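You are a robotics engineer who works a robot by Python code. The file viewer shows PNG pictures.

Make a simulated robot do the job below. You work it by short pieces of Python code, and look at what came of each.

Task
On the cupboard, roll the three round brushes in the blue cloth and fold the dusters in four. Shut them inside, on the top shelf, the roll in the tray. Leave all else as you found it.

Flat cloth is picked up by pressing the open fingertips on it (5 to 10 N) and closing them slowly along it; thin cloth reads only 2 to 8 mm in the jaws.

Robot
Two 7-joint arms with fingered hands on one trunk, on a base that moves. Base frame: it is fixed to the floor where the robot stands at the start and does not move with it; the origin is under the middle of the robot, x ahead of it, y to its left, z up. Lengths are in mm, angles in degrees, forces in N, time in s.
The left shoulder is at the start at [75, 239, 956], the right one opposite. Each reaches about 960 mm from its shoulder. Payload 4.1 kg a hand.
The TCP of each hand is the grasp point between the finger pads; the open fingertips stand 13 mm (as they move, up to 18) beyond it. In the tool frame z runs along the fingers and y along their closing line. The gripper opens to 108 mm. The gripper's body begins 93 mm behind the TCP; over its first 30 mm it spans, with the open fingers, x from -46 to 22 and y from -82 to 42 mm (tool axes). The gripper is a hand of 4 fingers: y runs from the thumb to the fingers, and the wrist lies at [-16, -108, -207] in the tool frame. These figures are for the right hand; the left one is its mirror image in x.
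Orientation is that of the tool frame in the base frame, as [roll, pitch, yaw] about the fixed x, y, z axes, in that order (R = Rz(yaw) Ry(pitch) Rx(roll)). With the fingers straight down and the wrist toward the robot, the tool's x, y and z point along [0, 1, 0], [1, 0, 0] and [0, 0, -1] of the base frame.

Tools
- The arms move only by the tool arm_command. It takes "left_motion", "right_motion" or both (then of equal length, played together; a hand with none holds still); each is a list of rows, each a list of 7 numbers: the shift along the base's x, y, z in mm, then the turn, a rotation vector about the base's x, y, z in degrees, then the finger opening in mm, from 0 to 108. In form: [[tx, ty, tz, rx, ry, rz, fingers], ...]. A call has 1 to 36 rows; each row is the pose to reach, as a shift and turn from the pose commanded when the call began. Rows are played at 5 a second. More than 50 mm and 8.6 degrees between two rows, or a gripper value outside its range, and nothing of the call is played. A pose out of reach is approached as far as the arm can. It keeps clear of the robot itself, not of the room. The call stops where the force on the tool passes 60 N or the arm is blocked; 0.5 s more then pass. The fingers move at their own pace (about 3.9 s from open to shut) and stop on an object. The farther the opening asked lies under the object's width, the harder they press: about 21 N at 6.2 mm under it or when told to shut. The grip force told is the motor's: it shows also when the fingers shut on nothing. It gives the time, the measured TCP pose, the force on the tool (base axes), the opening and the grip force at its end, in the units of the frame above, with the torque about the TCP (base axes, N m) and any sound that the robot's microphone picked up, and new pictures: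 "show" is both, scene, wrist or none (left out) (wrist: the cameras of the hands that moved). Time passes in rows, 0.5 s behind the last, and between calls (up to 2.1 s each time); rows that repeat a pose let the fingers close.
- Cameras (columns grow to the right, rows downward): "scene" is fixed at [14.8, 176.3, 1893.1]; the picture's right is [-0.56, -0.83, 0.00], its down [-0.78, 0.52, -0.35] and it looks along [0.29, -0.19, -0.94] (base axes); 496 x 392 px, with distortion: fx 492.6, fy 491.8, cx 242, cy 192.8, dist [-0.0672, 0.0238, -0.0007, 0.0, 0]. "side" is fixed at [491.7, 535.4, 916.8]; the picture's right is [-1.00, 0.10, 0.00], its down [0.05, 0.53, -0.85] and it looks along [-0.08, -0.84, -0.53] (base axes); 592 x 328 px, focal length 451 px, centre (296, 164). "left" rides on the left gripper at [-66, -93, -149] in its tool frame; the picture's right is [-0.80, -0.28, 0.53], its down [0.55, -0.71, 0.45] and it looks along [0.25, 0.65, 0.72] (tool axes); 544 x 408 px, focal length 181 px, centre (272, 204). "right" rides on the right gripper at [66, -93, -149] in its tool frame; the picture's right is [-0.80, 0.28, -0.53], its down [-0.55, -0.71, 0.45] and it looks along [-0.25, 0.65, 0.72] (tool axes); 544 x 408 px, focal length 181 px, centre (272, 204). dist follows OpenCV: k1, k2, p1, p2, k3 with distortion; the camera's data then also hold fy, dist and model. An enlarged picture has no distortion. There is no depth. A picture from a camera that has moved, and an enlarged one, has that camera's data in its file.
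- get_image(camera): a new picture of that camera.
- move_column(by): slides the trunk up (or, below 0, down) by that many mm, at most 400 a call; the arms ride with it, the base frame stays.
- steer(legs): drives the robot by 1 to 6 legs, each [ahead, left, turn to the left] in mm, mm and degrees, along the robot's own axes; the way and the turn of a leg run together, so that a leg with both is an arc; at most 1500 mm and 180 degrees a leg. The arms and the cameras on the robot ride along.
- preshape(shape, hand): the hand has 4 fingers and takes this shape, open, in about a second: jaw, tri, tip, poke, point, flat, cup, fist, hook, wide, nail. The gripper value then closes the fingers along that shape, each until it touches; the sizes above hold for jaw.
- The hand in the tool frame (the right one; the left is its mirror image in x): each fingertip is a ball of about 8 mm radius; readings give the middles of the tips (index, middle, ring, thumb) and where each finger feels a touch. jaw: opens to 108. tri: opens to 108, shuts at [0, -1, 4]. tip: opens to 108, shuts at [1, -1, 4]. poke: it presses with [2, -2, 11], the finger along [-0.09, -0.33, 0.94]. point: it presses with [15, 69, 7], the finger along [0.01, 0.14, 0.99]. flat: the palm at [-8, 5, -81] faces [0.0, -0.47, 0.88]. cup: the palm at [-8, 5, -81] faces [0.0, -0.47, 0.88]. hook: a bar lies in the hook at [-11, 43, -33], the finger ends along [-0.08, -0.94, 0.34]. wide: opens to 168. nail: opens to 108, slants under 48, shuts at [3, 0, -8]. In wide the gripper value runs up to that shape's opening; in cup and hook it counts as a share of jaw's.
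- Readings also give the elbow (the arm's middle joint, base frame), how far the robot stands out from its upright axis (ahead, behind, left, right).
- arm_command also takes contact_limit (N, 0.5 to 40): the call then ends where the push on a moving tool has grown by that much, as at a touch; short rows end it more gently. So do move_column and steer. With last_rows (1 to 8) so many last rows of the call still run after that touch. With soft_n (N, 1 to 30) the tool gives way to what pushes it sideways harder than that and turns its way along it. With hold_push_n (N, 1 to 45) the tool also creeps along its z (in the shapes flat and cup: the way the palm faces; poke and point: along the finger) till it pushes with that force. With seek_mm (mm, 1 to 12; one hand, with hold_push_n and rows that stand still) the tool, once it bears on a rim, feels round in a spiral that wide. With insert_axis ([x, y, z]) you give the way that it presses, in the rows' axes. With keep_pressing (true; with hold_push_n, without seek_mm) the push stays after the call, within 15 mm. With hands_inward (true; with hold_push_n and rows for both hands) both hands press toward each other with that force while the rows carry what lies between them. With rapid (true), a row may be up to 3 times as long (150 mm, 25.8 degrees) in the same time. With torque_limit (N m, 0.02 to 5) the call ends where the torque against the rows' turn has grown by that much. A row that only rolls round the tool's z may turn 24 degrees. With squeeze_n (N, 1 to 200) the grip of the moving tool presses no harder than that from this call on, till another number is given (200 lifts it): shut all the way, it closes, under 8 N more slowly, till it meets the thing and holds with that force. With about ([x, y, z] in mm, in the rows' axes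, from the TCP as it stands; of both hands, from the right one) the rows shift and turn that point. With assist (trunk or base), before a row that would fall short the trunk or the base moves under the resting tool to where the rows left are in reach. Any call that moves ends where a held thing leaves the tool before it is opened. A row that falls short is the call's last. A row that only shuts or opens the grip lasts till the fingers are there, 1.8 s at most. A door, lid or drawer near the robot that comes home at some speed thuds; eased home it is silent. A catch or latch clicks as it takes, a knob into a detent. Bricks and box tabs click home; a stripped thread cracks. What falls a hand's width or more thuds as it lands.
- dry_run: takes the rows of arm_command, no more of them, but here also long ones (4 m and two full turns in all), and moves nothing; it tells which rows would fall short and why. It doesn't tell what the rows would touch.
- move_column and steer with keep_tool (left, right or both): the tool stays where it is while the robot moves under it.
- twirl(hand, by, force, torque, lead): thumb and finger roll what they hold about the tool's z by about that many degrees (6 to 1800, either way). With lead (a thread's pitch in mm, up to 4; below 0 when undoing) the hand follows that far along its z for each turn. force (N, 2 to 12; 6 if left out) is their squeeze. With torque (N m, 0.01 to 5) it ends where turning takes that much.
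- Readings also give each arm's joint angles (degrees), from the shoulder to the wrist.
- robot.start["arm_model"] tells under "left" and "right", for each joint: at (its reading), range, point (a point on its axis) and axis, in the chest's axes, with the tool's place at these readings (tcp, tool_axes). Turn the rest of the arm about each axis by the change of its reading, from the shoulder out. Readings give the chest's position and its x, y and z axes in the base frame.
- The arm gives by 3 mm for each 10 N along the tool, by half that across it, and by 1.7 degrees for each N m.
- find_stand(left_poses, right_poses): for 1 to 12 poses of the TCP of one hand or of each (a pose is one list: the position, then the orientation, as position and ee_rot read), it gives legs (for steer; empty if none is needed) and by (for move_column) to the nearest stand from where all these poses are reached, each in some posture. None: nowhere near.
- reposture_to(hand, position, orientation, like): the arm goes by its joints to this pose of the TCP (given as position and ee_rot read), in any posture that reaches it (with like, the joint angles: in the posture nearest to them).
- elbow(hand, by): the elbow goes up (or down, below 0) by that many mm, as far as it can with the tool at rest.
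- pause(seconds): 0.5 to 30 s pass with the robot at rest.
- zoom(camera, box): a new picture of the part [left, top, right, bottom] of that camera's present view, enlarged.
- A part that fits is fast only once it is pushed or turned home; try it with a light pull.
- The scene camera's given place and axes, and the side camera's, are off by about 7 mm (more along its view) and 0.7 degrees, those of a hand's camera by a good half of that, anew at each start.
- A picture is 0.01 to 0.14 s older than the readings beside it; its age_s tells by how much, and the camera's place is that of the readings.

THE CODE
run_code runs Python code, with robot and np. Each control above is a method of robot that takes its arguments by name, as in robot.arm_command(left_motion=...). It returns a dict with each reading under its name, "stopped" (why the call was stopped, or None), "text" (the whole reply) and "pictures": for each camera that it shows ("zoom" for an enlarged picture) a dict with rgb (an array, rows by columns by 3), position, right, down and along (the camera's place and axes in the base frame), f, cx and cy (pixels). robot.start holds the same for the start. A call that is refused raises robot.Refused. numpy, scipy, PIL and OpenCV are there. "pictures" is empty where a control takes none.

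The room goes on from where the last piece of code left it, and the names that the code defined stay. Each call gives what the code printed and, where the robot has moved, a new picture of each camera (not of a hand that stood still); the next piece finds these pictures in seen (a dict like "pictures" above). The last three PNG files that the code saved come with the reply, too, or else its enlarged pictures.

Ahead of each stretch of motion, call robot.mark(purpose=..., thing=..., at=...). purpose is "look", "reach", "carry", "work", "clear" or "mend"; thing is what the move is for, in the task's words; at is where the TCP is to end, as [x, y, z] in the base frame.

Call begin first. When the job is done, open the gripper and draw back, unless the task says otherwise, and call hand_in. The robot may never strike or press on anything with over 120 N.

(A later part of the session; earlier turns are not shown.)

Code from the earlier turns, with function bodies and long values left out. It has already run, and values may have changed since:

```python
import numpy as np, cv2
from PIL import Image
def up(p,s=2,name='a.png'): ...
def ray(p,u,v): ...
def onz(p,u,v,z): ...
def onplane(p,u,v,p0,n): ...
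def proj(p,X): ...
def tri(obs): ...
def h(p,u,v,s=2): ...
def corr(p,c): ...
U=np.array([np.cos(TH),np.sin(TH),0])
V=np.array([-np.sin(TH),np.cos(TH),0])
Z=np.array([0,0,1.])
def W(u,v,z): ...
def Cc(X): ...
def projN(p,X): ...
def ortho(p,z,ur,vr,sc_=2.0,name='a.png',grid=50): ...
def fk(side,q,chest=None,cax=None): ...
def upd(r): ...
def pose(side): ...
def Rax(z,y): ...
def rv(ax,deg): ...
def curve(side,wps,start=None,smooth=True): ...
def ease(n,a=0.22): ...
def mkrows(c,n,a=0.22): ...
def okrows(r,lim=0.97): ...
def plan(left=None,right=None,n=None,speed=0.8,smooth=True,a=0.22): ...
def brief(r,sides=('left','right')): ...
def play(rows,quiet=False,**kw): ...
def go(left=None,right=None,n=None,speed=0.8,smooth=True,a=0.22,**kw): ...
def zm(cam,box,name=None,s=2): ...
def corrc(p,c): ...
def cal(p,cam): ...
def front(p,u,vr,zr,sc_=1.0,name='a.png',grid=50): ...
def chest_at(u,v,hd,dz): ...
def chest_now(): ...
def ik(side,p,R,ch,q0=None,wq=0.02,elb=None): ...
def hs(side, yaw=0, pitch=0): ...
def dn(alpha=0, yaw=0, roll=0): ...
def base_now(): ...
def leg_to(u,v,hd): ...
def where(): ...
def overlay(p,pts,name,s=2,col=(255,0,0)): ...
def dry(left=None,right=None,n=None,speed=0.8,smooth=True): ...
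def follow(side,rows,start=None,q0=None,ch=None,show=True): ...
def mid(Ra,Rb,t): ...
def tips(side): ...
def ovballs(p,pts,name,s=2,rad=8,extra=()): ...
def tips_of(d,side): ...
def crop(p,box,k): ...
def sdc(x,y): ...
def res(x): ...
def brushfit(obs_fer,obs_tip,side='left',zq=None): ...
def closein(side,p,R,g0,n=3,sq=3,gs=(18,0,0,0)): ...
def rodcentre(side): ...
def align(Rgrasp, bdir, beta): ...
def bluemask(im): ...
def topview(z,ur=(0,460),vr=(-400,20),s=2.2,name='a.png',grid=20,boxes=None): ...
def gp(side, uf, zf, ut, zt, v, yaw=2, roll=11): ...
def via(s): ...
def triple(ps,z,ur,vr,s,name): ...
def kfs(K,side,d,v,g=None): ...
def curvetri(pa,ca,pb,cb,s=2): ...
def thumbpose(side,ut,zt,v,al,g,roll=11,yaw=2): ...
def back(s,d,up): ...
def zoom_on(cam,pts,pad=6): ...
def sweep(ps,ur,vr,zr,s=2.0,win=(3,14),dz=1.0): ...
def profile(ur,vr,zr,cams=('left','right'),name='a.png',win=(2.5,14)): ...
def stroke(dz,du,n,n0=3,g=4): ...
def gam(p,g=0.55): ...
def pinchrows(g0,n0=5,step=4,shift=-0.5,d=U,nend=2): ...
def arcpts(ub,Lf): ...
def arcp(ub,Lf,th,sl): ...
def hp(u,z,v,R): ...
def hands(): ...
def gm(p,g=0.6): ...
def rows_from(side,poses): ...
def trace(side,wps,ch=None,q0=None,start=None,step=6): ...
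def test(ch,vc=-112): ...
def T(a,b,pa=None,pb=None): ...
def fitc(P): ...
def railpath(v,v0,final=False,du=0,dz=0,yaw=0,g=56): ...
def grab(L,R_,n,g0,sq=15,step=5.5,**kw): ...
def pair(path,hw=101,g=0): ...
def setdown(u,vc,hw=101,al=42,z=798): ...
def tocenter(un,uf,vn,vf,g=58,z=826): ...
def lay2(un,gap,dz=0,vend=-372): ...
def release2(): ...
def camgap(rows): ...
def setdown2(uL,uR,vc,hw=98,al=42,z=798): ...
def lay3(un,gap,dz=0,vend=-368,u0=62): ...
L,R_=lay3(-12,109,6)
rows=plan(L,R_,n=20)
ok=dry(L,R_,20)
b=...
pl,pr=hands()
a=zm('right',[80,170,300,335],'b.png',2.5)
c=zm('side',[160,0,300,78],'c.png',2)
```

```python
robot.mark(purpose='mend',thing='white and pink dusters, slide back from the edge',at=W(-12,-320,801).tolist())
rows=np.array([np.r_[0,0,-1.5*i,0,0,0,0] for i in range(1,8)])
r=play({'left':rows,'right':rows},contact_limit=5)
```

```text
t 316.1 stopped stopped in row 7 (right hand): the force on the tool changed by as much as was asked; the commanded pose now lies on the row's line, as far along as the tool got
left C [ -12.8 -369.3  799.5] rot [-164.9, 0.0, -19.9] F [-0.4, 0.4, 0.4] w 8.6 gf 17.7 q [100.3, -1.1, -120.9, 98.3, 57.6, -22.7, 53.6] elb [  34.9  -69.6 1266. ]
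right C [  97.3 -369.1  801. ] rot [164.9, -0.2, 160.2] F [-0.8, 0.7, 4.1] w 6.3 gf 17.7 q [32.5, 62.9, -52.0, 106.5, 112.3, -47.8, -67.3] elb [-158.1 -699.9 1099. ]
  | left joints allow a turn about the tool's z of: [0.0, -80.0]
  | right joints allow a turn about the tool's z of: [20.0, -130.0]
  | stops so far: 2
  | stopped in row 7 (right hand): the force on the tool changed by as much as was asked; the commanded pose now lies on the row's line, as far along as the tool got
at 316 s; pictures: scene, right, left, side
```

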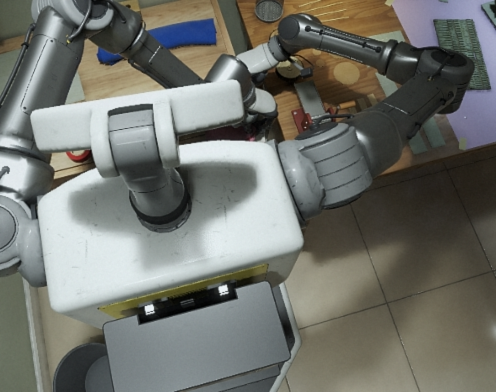

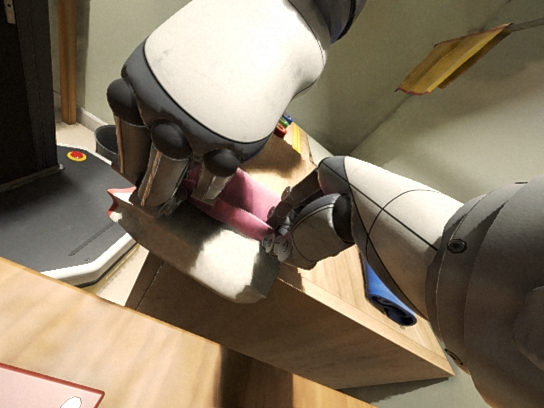

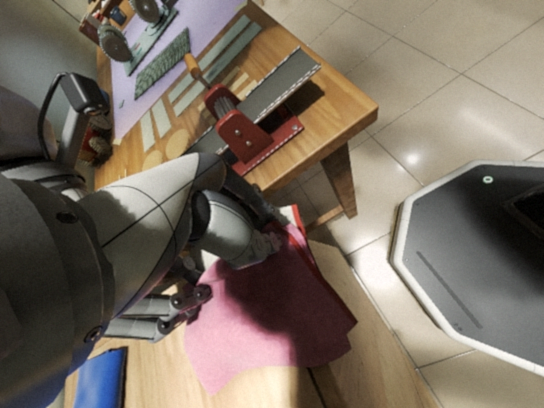

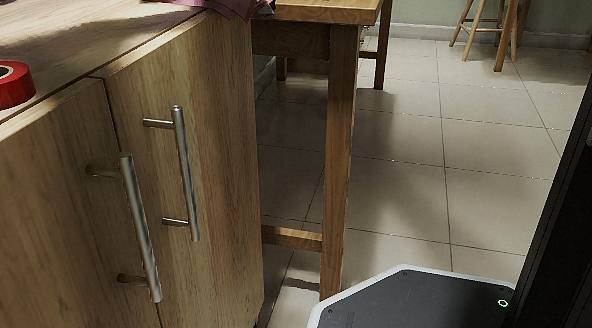

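```python
def sm(n): 
    t=np.arange(1,n+1)/n; return t*t*(3-2*t)
rl=np.array([np.r_[(V*40+U*4)*s,0,0,0,0] for s in sm(7)]); rr=np.array([np.r_[(V*40+U*2-Z*0.5)*s,0,0,0,0] for s in sm(7)])
r=play({'left':rl,'right':rr})
pl,pr=hands()
triple([pl,pr],783,(-100,220),(-480,-160),2.5,'a.png')
c=zm('side',[130,0,300,94],'c.png',2)
```

```text
t 318.9 stopped None
left C [  -8.3 -327.6  799.8] rot [-164.9, 0.0, -19.9] F [1.1, -1.1, -0.8] w 8.6 gf 17.7 q [97.4, 5.3, -121.1, 104.0, 51.2, -25.0, 54.7] elb [  50.2  -26.8 1261. ]
right C [  98.6 -329.2  801.1] rot [164.9, -0.2, 160.2] F [1.0, -1.5, 3.6] w 6.3 gf 18.0 q [34.4, 59.9, -54.6, 108.8, 106.6, -45.0, -60.6] elb [-143.9 -686.3 1088. ]
  | left joints allow a turn about the tool's z of: [10.0, -110.0]
  | right joints allow a turn about the tool's z of: [20.0, -130.0]
  | stops so far: 2
at 319 s; pictures: scene, right, left, side, a.png, c.png
```

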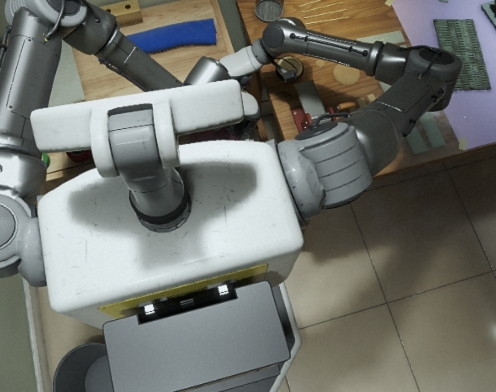

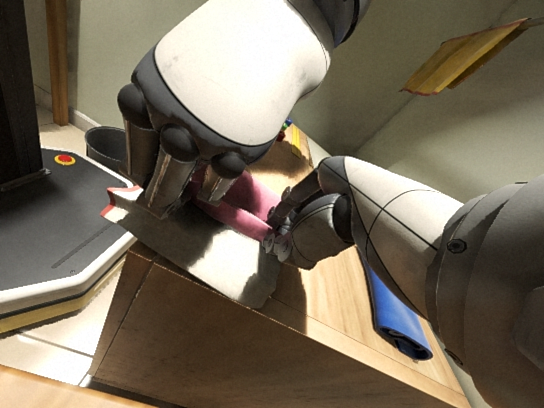

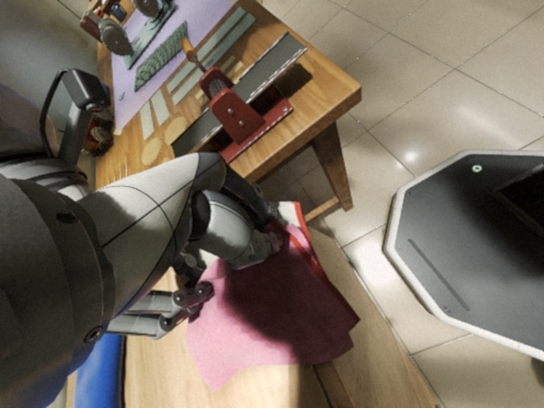

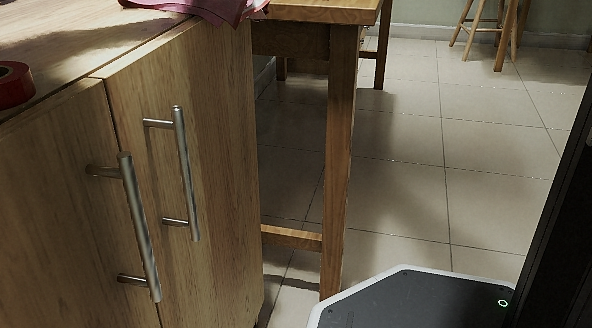

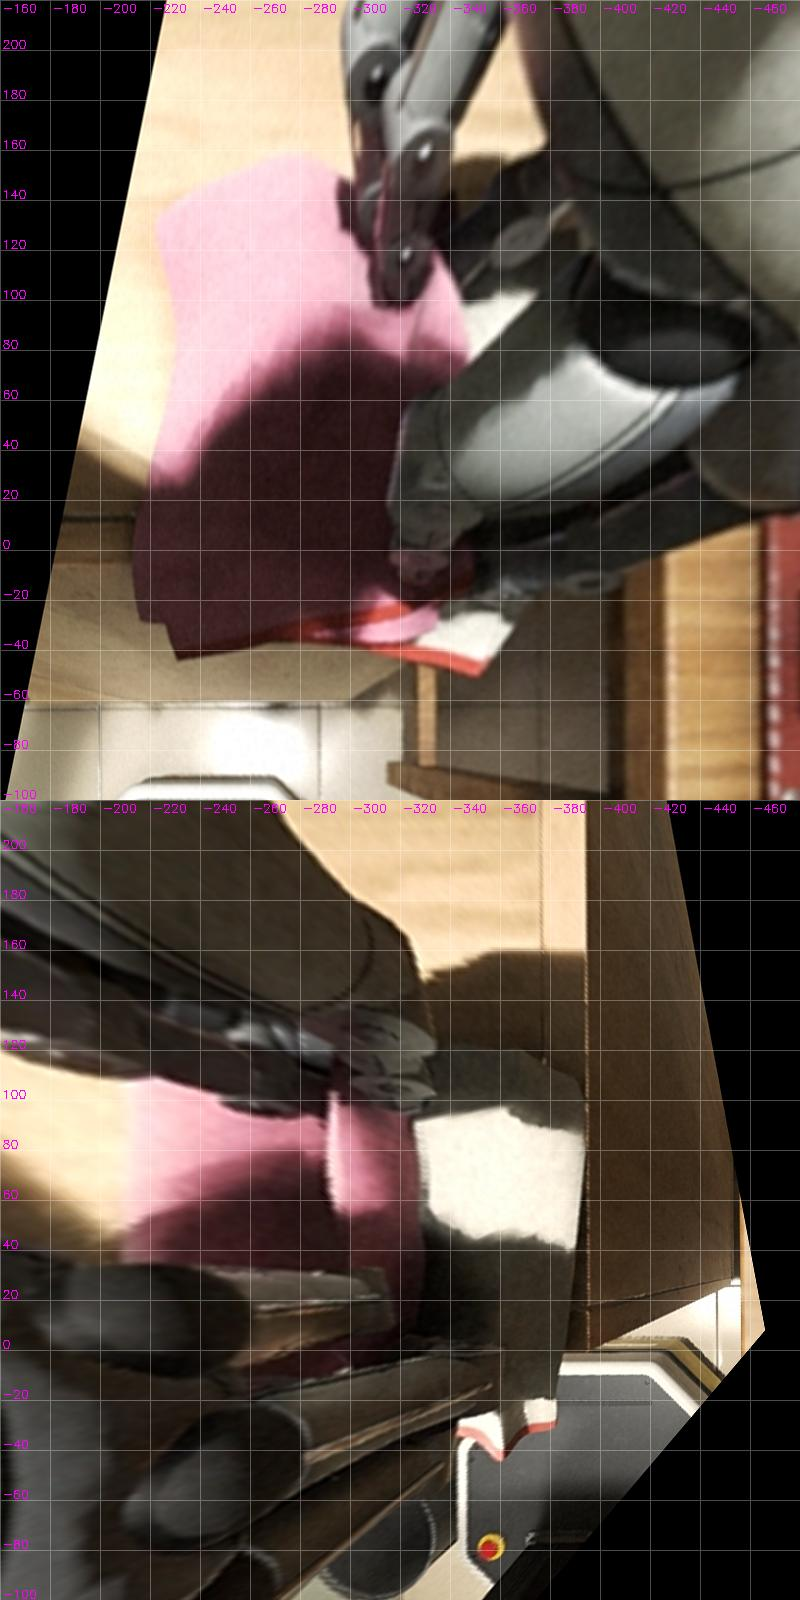

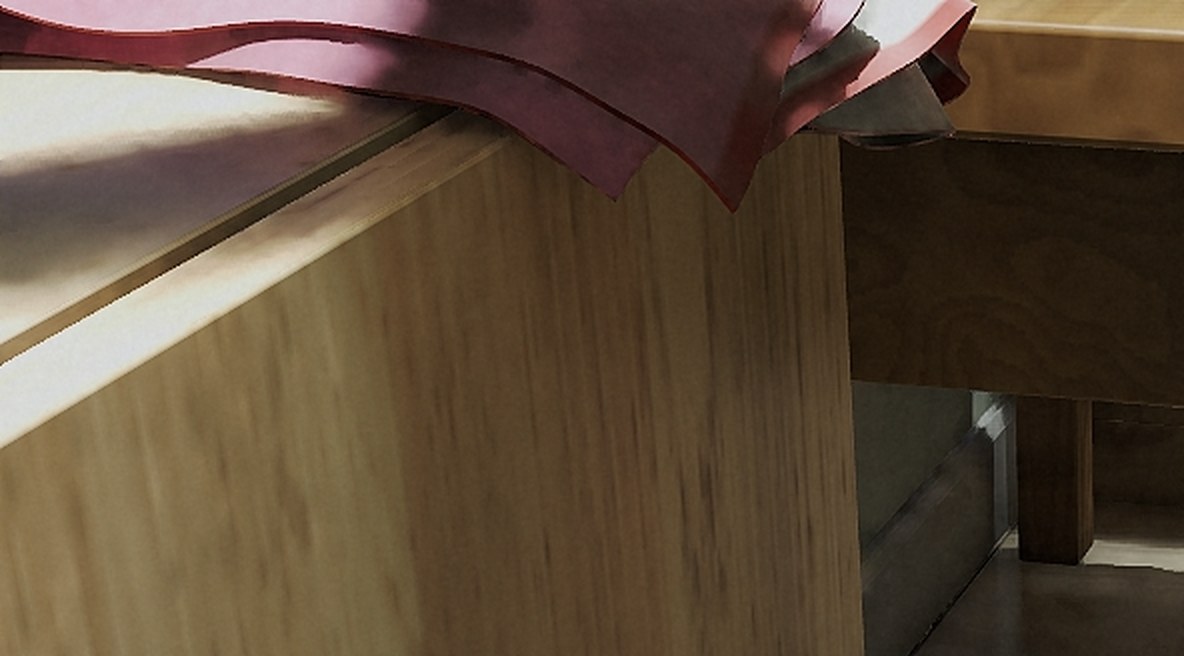

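```python
def two(P,un,gap):
    return [(W(un,v,z),dn(-t,-90,0),0) for v,z,t in P],[(W(un+gap,v,z),dn(t,90,0),0) for v,z,t in P]
L,R_=two([(-313,823,12),(-286,852,7),(-262,884,2),(-256,918,-3)],-11,108)
rows=plan(L,R_,n=11); ok=dry(L,R_,11)
if ok:
    robot.mark(purpose='mend',thing='pink duster, lift to lay it squarely on the white',at=W(-11,-256,918).tolist())
    r=play(rows)
    pl,pr=hands()
    triple([pl,pr],785,(-100,220),(-480,-160),2.5,'a.png')
    c=zm('side',[100,0,300,110],'c.png',2)
    a=zm('left',[170,130,470,408]); b=zm('right',[60,130,360,400])
    Image.fromarray(np.hstack([a['rgb'],b['rgb']])).resize((1632,612),Image.BICUBIC).save('b.png')
```

```text
11 rows: every row is in reach
t 322.3 stopped None
left C [ -10.2 -255.6  917.5] rot [177.1, 0.0, -19.8] F [-1.5, -1.3, 2.0] w 8.6 gf 18.3 q [90.0, 33.4, -111.6, 126.7, 28.2, -25.8, 58.2] elb [  59.   163.5 1274. ]
right C [  97.1 -254.7  917.8] rot [-177.0, 0.2, 159.9] F [-1.0, 0.0, -0.6] w 5.6 gf 17.4 q [54.1, 57.2, -63.1, 125.6, 81.2, -56.9, -16.0] elb [ -61.3 -650.  1152. ]
  | left joints allow a turn about the tool's z of: [80.0, -120.0]
  | right joints allow a turn about the tool's z of: [70.0, -140.0]
  | stops so far: 2
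at 323 s; pictures: scene, right, left, side, a.png, c.png, b.png
```

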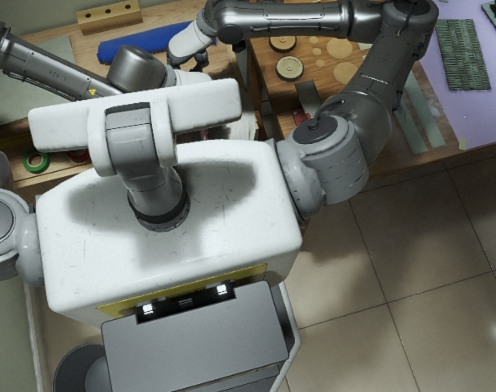

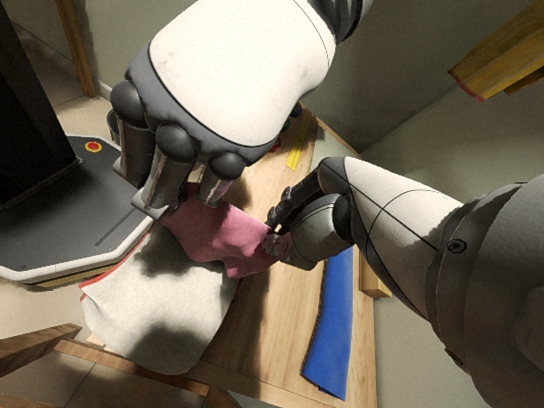

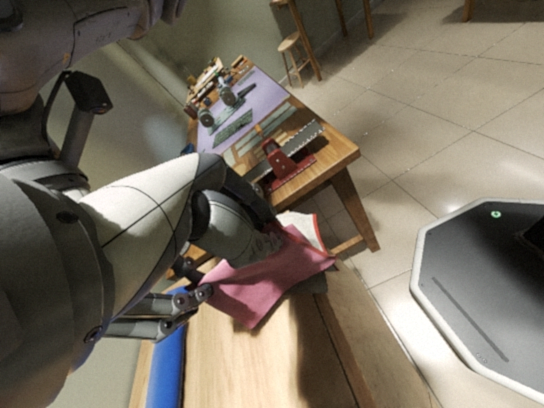

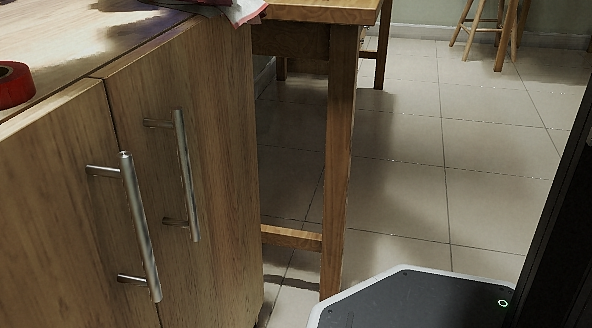

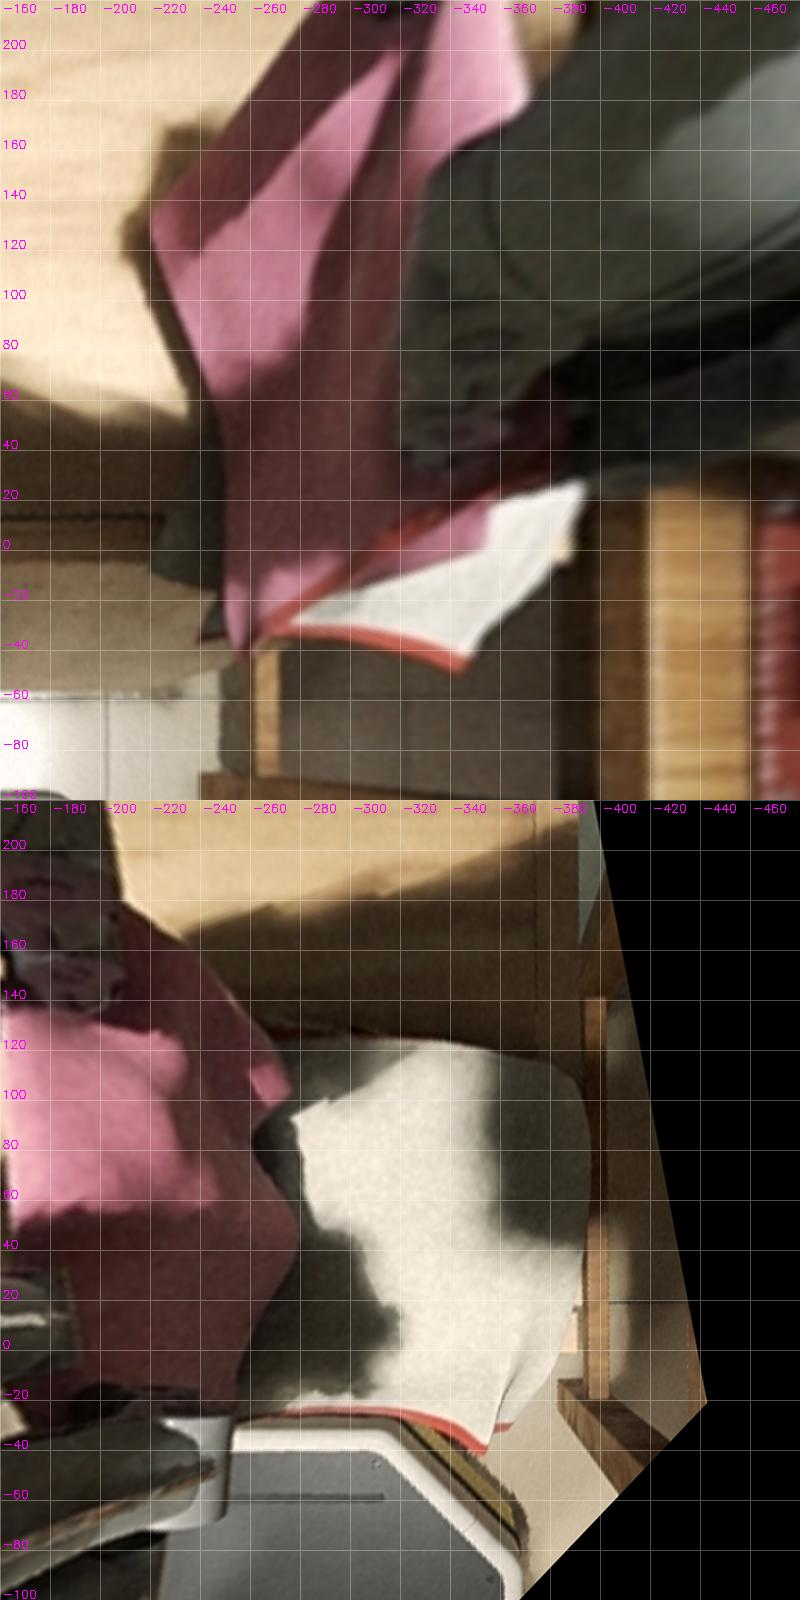

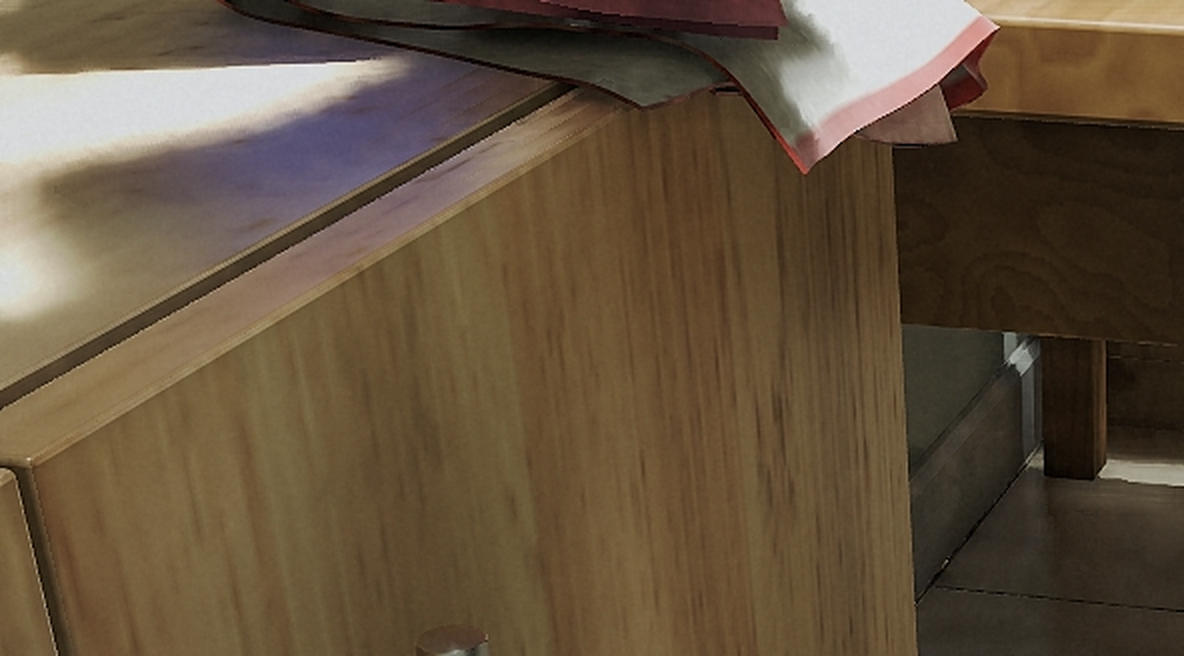

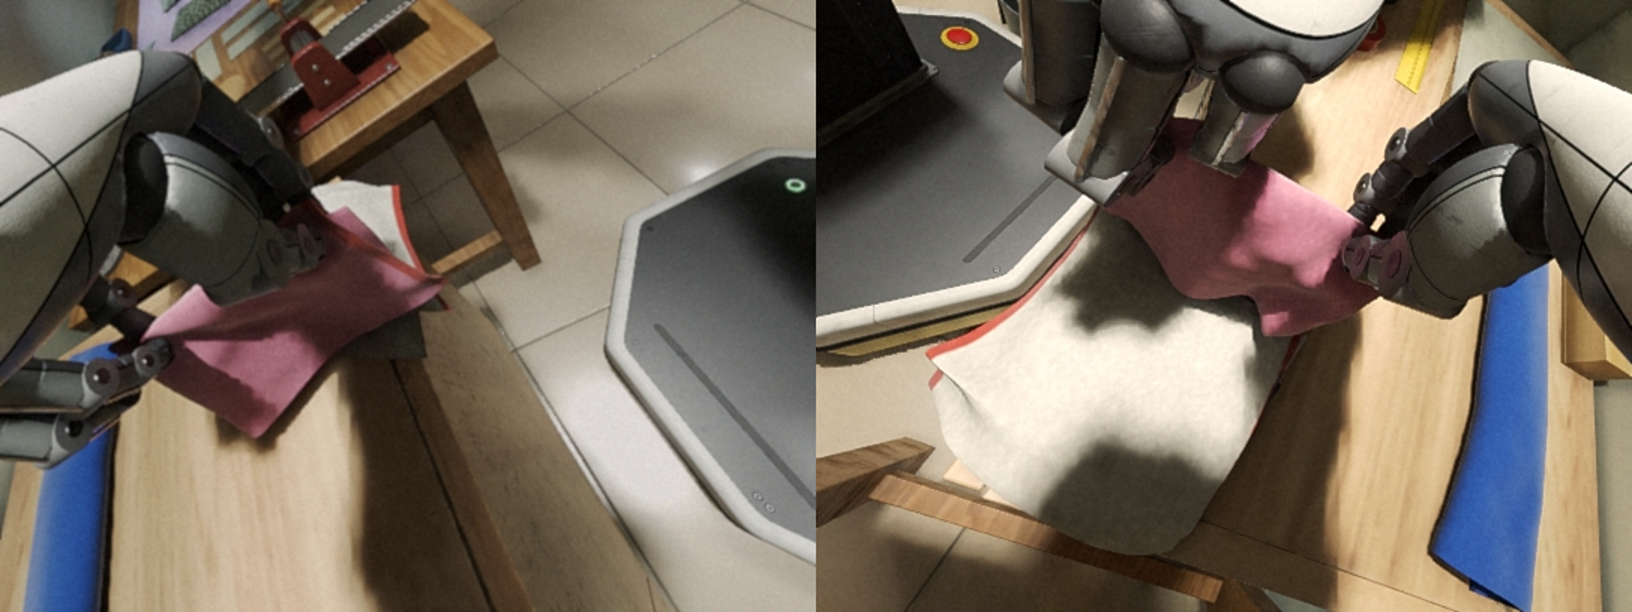

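```python
L,R_=two([(-265,910,-2),(-284,900,1),(-304,880,4),(-334,850,9),(-359,823,13),(-371,806,15)],-10,108)
rows=plan(L,R_,n=13); ok=dry(L,R_,13)
if ok:
    robot.mark(purpose='carry',thing='pink duster, folded, onto the white one',at=W(-10,-371,806).tolist())
    r=play(rows)
    pl,pr=hands()
    triple([pl,pr],785,(-100,220),(-480,-160),2.5,'a.png')
    c=zm('side',[100,0,300,110],'c.png',2)
    a=zm('left',[170,130,470,408]); b=zm('right',[60,130,360,400])
    Image.fromarray(np.hstack([a['rgb'],b['rgb']])).resize((1632,612),Image.BICUBIC).save('b.png')
```

```text
13 rows: every row is in reach
t 325.9 stopped None
left C [ -10.2 -371.6  806.1] rot [-165.3, -0.2, -20.0] F [-0.4, -1.1, 0.7] w 8.6 gf 18.2 q [100.9, -1.1, -121.1, 98.2, 57.2, -21.8, 54.3] elb [  33.3  -71.2 1273. ]
right C [  98.4 -370.8  806.2] rot [165.0, 0.0, 160.3] F [0.3, -0.4, 2.0] w 5.9 gf 18.1 q [32.6, 63.1, -51.8, 106.5, 112.4, -48.1, -67.5] elb [-158.1 -699.9 1103. ]
  | left joints allow a turn about the tool's z of: [0.0, -80.0]
  | right joints allow a turn about the tool's z of: [20.0, -130.0]
  | stops so far: 2
at 326 s; pictures: scene, right, left, side, a.png, c.png, b.png
```

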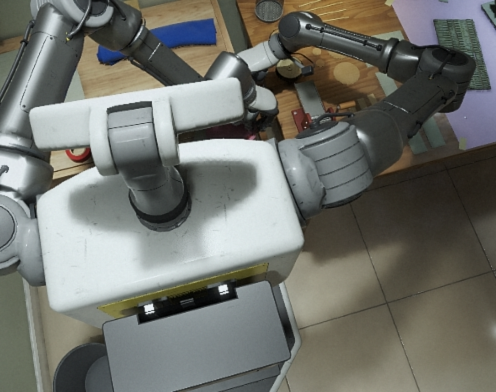

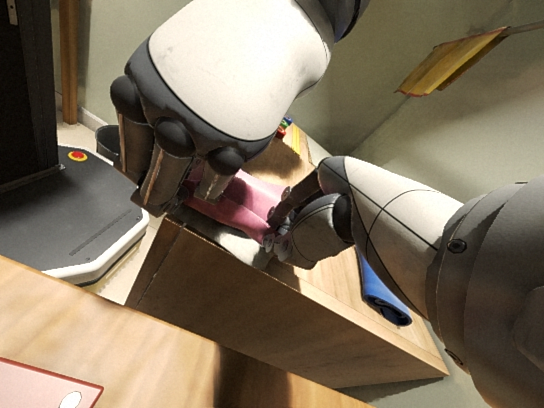

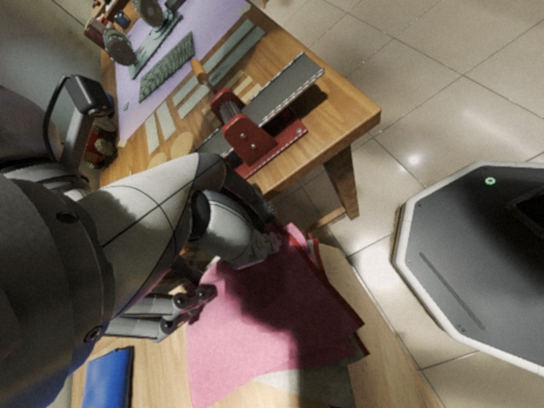

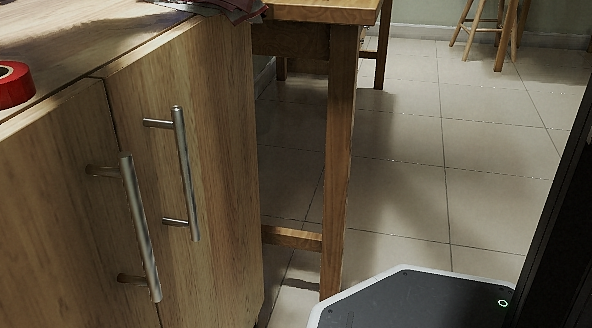

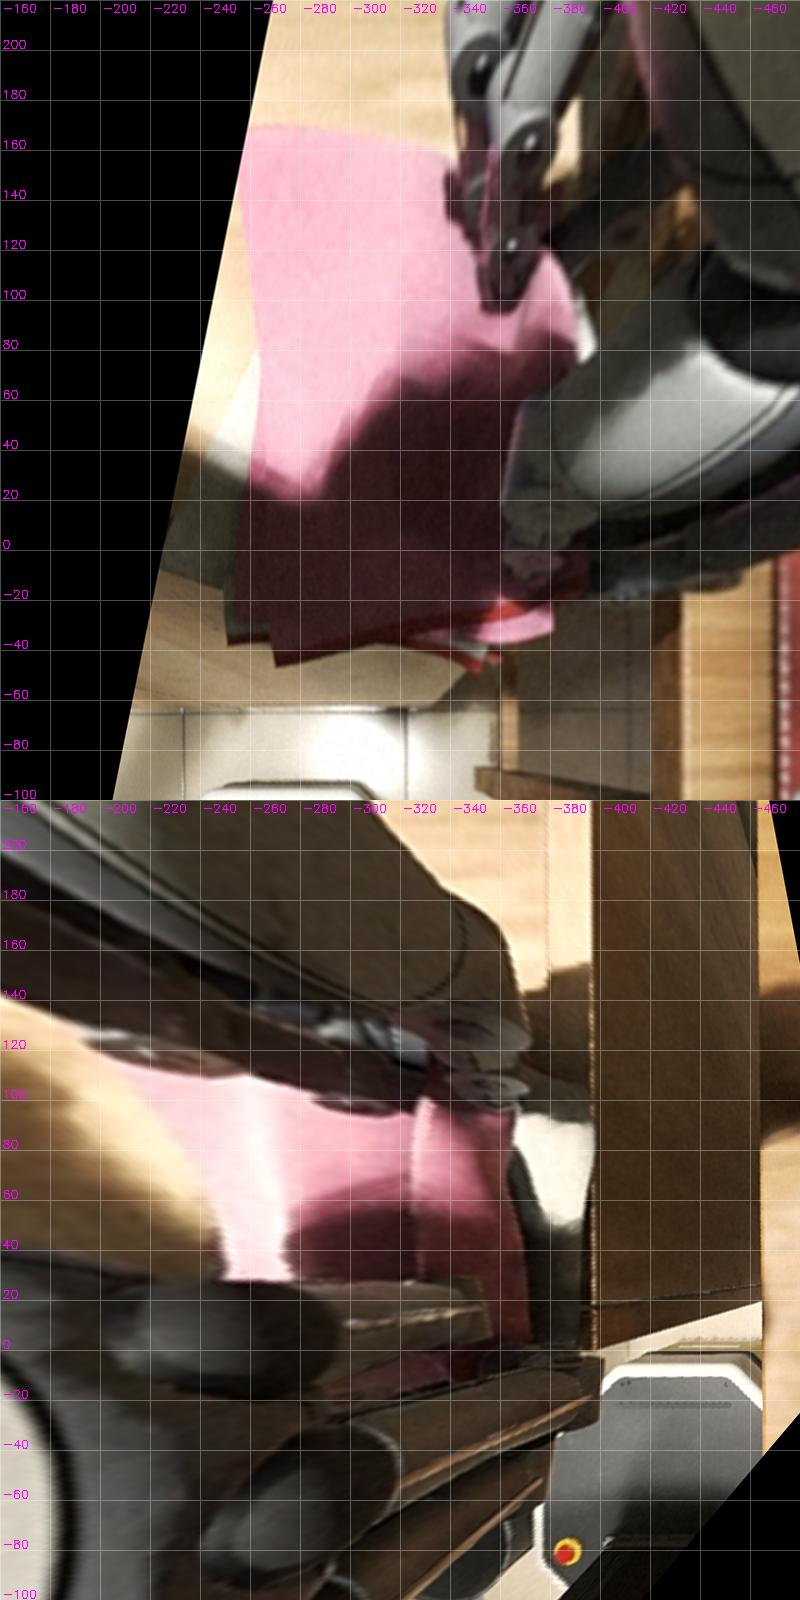

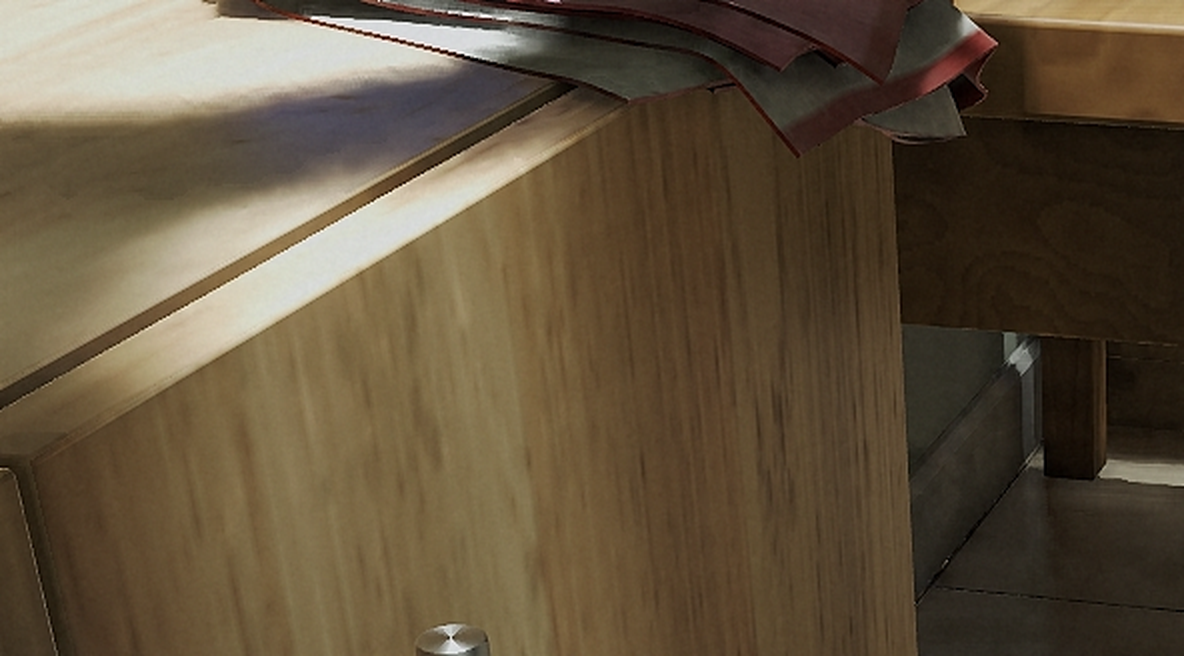

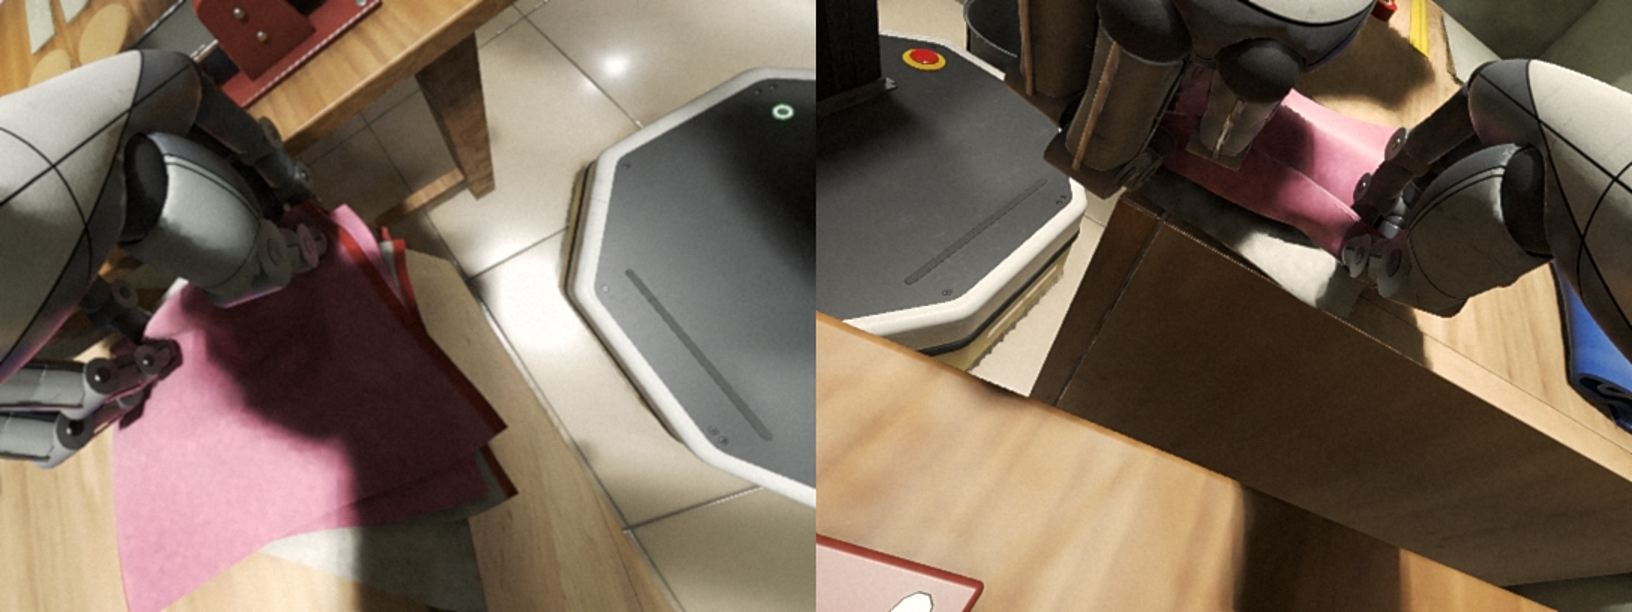

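```python
c=zm('side',[90,0,200,61],'a.png',2)
b=zm('right',[180,150,300,240],'b.png',2)
a=zm('left',[160,300,304,408],'c.png',2)
print(Cc(pl['position']),Cc(pr['position']))
```

```text
[ -78.9 -315.2  976.5] [  31.9 -505.8  928.4]
at 326 s; pictures: a.png, b.png, c.png
```

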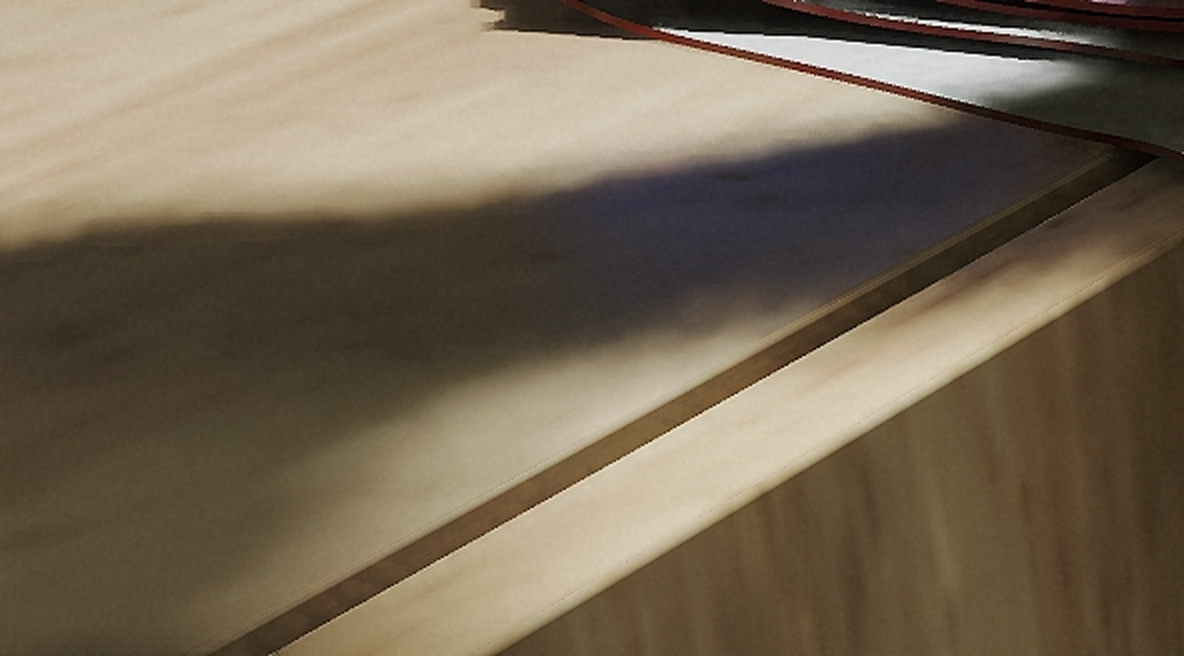

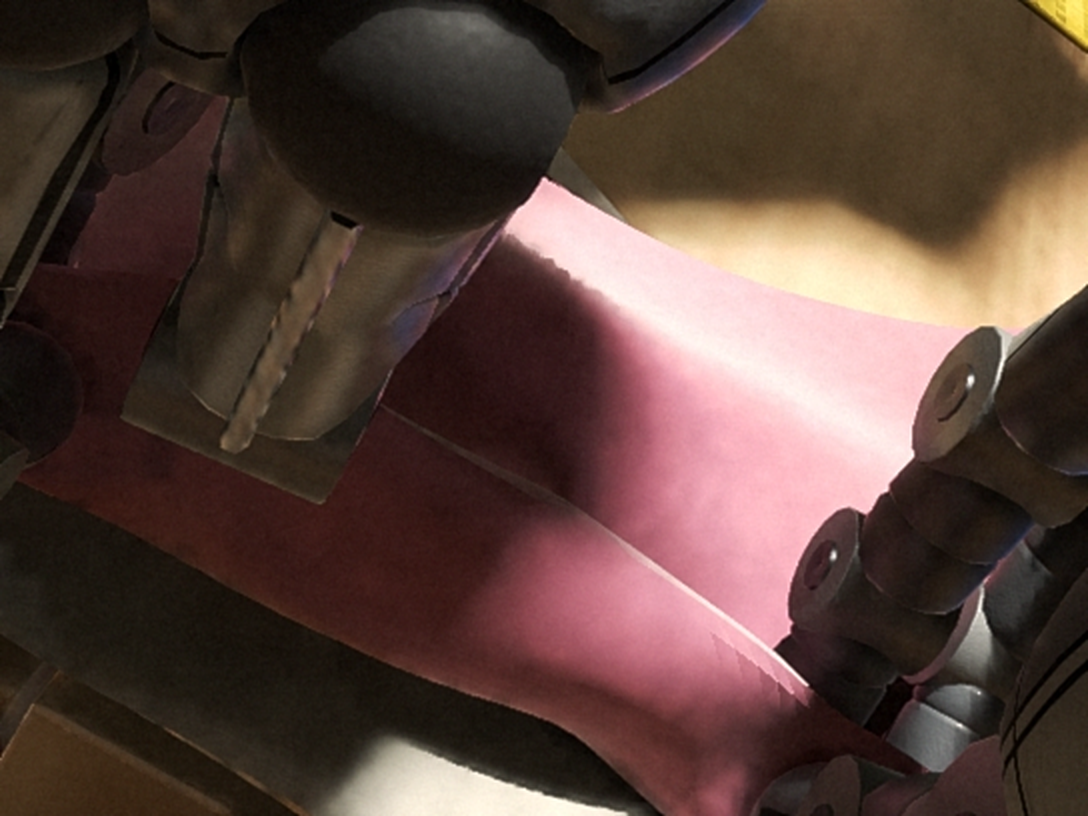

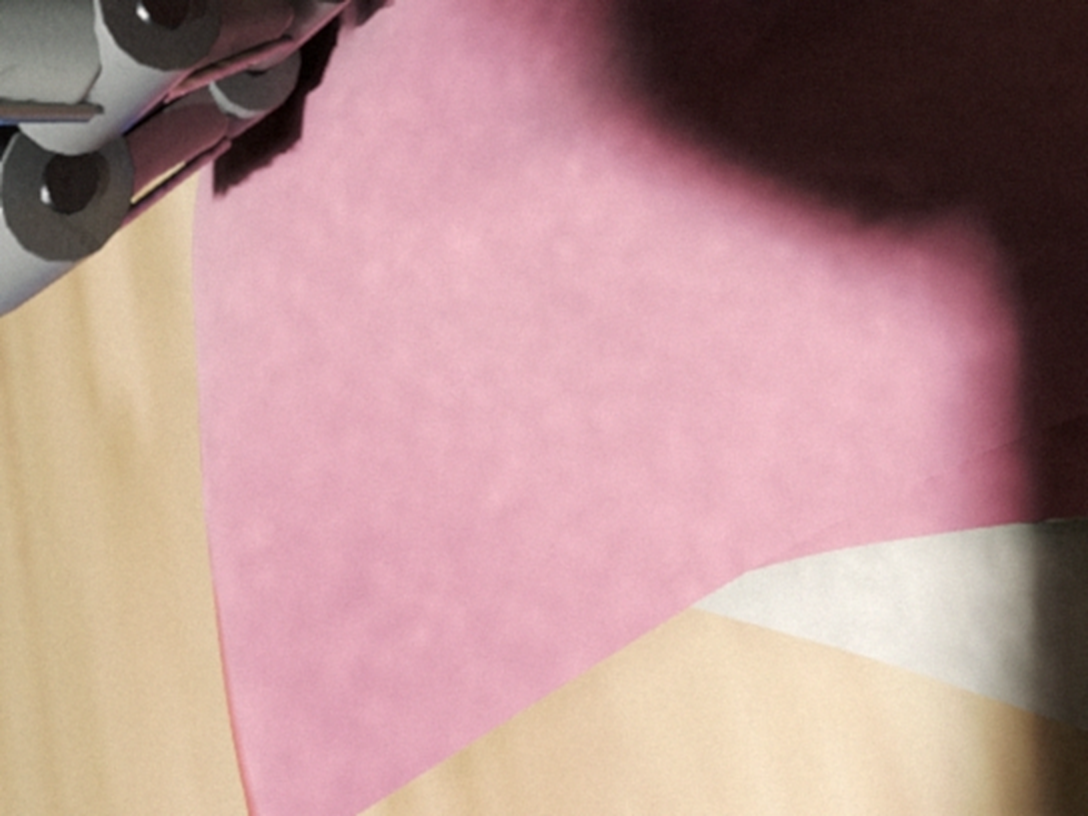

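```python
OCT=np.array([(272,145),(172,245),(-190,245),(-290,145),(-290,-145),(-190,-245),(172,-245),(272,-145)],float)
def octa(u,v,hd):
    a=np.radians(hd); Rm=np.array([[np.cos(a),-np.sin(a)],[np.sin(a),np.cos(a)]]); return OCT@Rm.T+[u,v]
def segd(p,a,b):
    p=np.array(p,float); d=b-a; t=np.clip((p-a)@d/(d@d),0,1); return np.linalg.norm(a+t*d-p)
def pold(P,p): return min(segd(p,P[i],P[(i+1)%len(P)]) for i in range(len(P)))
def clear(u,v,hd):
    P=octa(u,v,hd); return round(-5-P[:,0].max()),round(pold(P,(-455,266))-120),round(pold(P,(-160,-475)))
def ikbest(side,p,R,ch,seeds):
    out=[]
    for q0 in seeds:
        q,ep,er,el,wr=ik(side,p,R,ch,q0=q0,wq=0.02); out.append((ep+er,q,el,wr))
    return min(out,key=lambda o:o[0])
sl=[[60,30,-60,70,-30,-80,30]]; sr=[[70,10,-60,50,-40,-80,40]]
for ub,vb,hd in [(-406,-147,0),(-380,-147,15),(-360,-150,15),(-360,-150,22),(-360,-150,28),(-350,-140,22),(-345,-135,20)]:
    for dz in (150,275):
        for yaw in (15,):
            ch=chest_at(ub,vb,hd,dz)
            a=ikbest('left',W(338,362,1122),dn(127,yaw,0),ch,sl); b=ikbest('right',W(338,170,1122),dn(127,yaw,0),ch,sr)
            print((ub,vb,hd,dz,yaw),clear(ub,vb,hd),'L',round(a[0]),a[1].round(),a[2].round(),'R',round(b[0]),b[1].round(),b[2].round())
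```

```text
(-406, -147, 0, 150, 15) (129, 48, 111) L 0 [ 57.  62. -78.  50. -78. -99. 169.] [ -69.  371. 1039.] R 44 [  80.  -22.   -4.    7. -163.  -79.  158.] [ -18. -156. 1030.]
(-406, -147, 0, 275, 15) (129, 48, 111) L 14 [  46.   50.  -64.   37.  -90. -100.  171.] [ -71.  332. 1075.] R 70 [  69.  -22.  -12.    7. -163.  -81.  159.] [ -32. -169. 1100.]
(-380, -147, 15, 150, 15) (75, 53, 129) L 2 [ 64.  41. -73.  39. -89. -92. 171.] [ -81.  351. 1012.] R 0 [ 78.  -3. -91.  16. -73. -96. 148.] [  62. -131. 1007.]
(-380, -147, 15, 275, 15) (75, 53, 129) L 23 [ 57.  34. -74.  31. -90. -97. 171.] [ -85.  319. 1075.] R 23 [  65.  -11.   -7.    7. -163.  -94.  157.] [  34. -130. 1080.]
(-360, -150, 15, 150, 15) (55, 61, 121) L 0 [ 66.  46. -85.  45. -80. -97. 169.] [ -71.  366. 1033.] R 0 [ 78.  -0. -89.  26. -76. -97. 142.] [  94. -150. 1010.]
(-360, -150, 15, 275, 15) (55, 61, 121) L 17 [ 56.  36. -75.  34. -90. -99. 171.] [ -75.  328. 1075.] R 17 [  64.  -13.   -7.    7. -163.  -96.  156.] [  48. -127. 1077.]
(-360, -150, 22, 150, 15) (48, 56, 131) L 6 [ 67.  34. -75.  37. -90. -91. 171.] [ -86.  342. 1012.] R 0 [ 75.  13. -85.  41. -80. -99. 133.] [ 141. -171. 1010.]
(-360, -150, 22, 275, 15) (48, 56, 131) L 27 [ 60.  28. -77.  30. -90. -96. 171.] [ -91.  312. 1077.] R 1 [  66.   -6. -106.    3.  -60. -104.  155.] [  49. -101. 1053.]
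(-360, -150, 28, 150, 15) (47, 47, 136) L 15 [ 71.  26. -76.  33. -90. -88. 171.] [ -98.  324. 1013.] R 0 [  71.   23.  -83.   51.  -82. -100.  128.] [ 171. -180. 1008.]
(-360, -150, 28, 275, 15) (47, 47, 136) L 38 [ 63.  20. -79.  26. -90. -93. 171.] [-106.  297. 1080.] R 0 [  64.   11.  -90.   28.  -78. -108.  142.] [ 118. -136. 1066.]
(-350, -140, 22, 150, 15) (38, 51, 137) L 0 [ 70.  35. -85.  39. -82. -95. 171.] [ -75.  356. 1025.] R 0 [ 74.  15. -84.  47. -81. -99. 130.] [ 158. -176. 1009.]
(-350, -140, 22, 275, 15) (38, 51, 137) L 21 [ 60.  28. -78.  31. -90. -98. 171.] [ -83.  323. 1075.] R 0 [  66.    2.  -92.   20.  -76. -107.  146.] [  95. -125. 1064.]
(-345, -135, 20, 150, 15) (35, 49, 138) L 0 [ 69.  40. -86.  45. -80. -97. 168.] [ -71.  375. 1031.] R 0 [ 74.  13. -85.  46. -81. -99. 130.] [ 155. -176. 1009.]
(-345, -135, 20, 275, 15) (35, 49, 138) L 15 [  59.   30.  -78.   32.  -90. -100.  171.] [ -74.  333. 1074.] R 0 [  66.   -1.  -93.   18.  -76. -107.  147.] [  91. -123. 1063.]
at 326 s; pictures: none, as the robot has not moved
```

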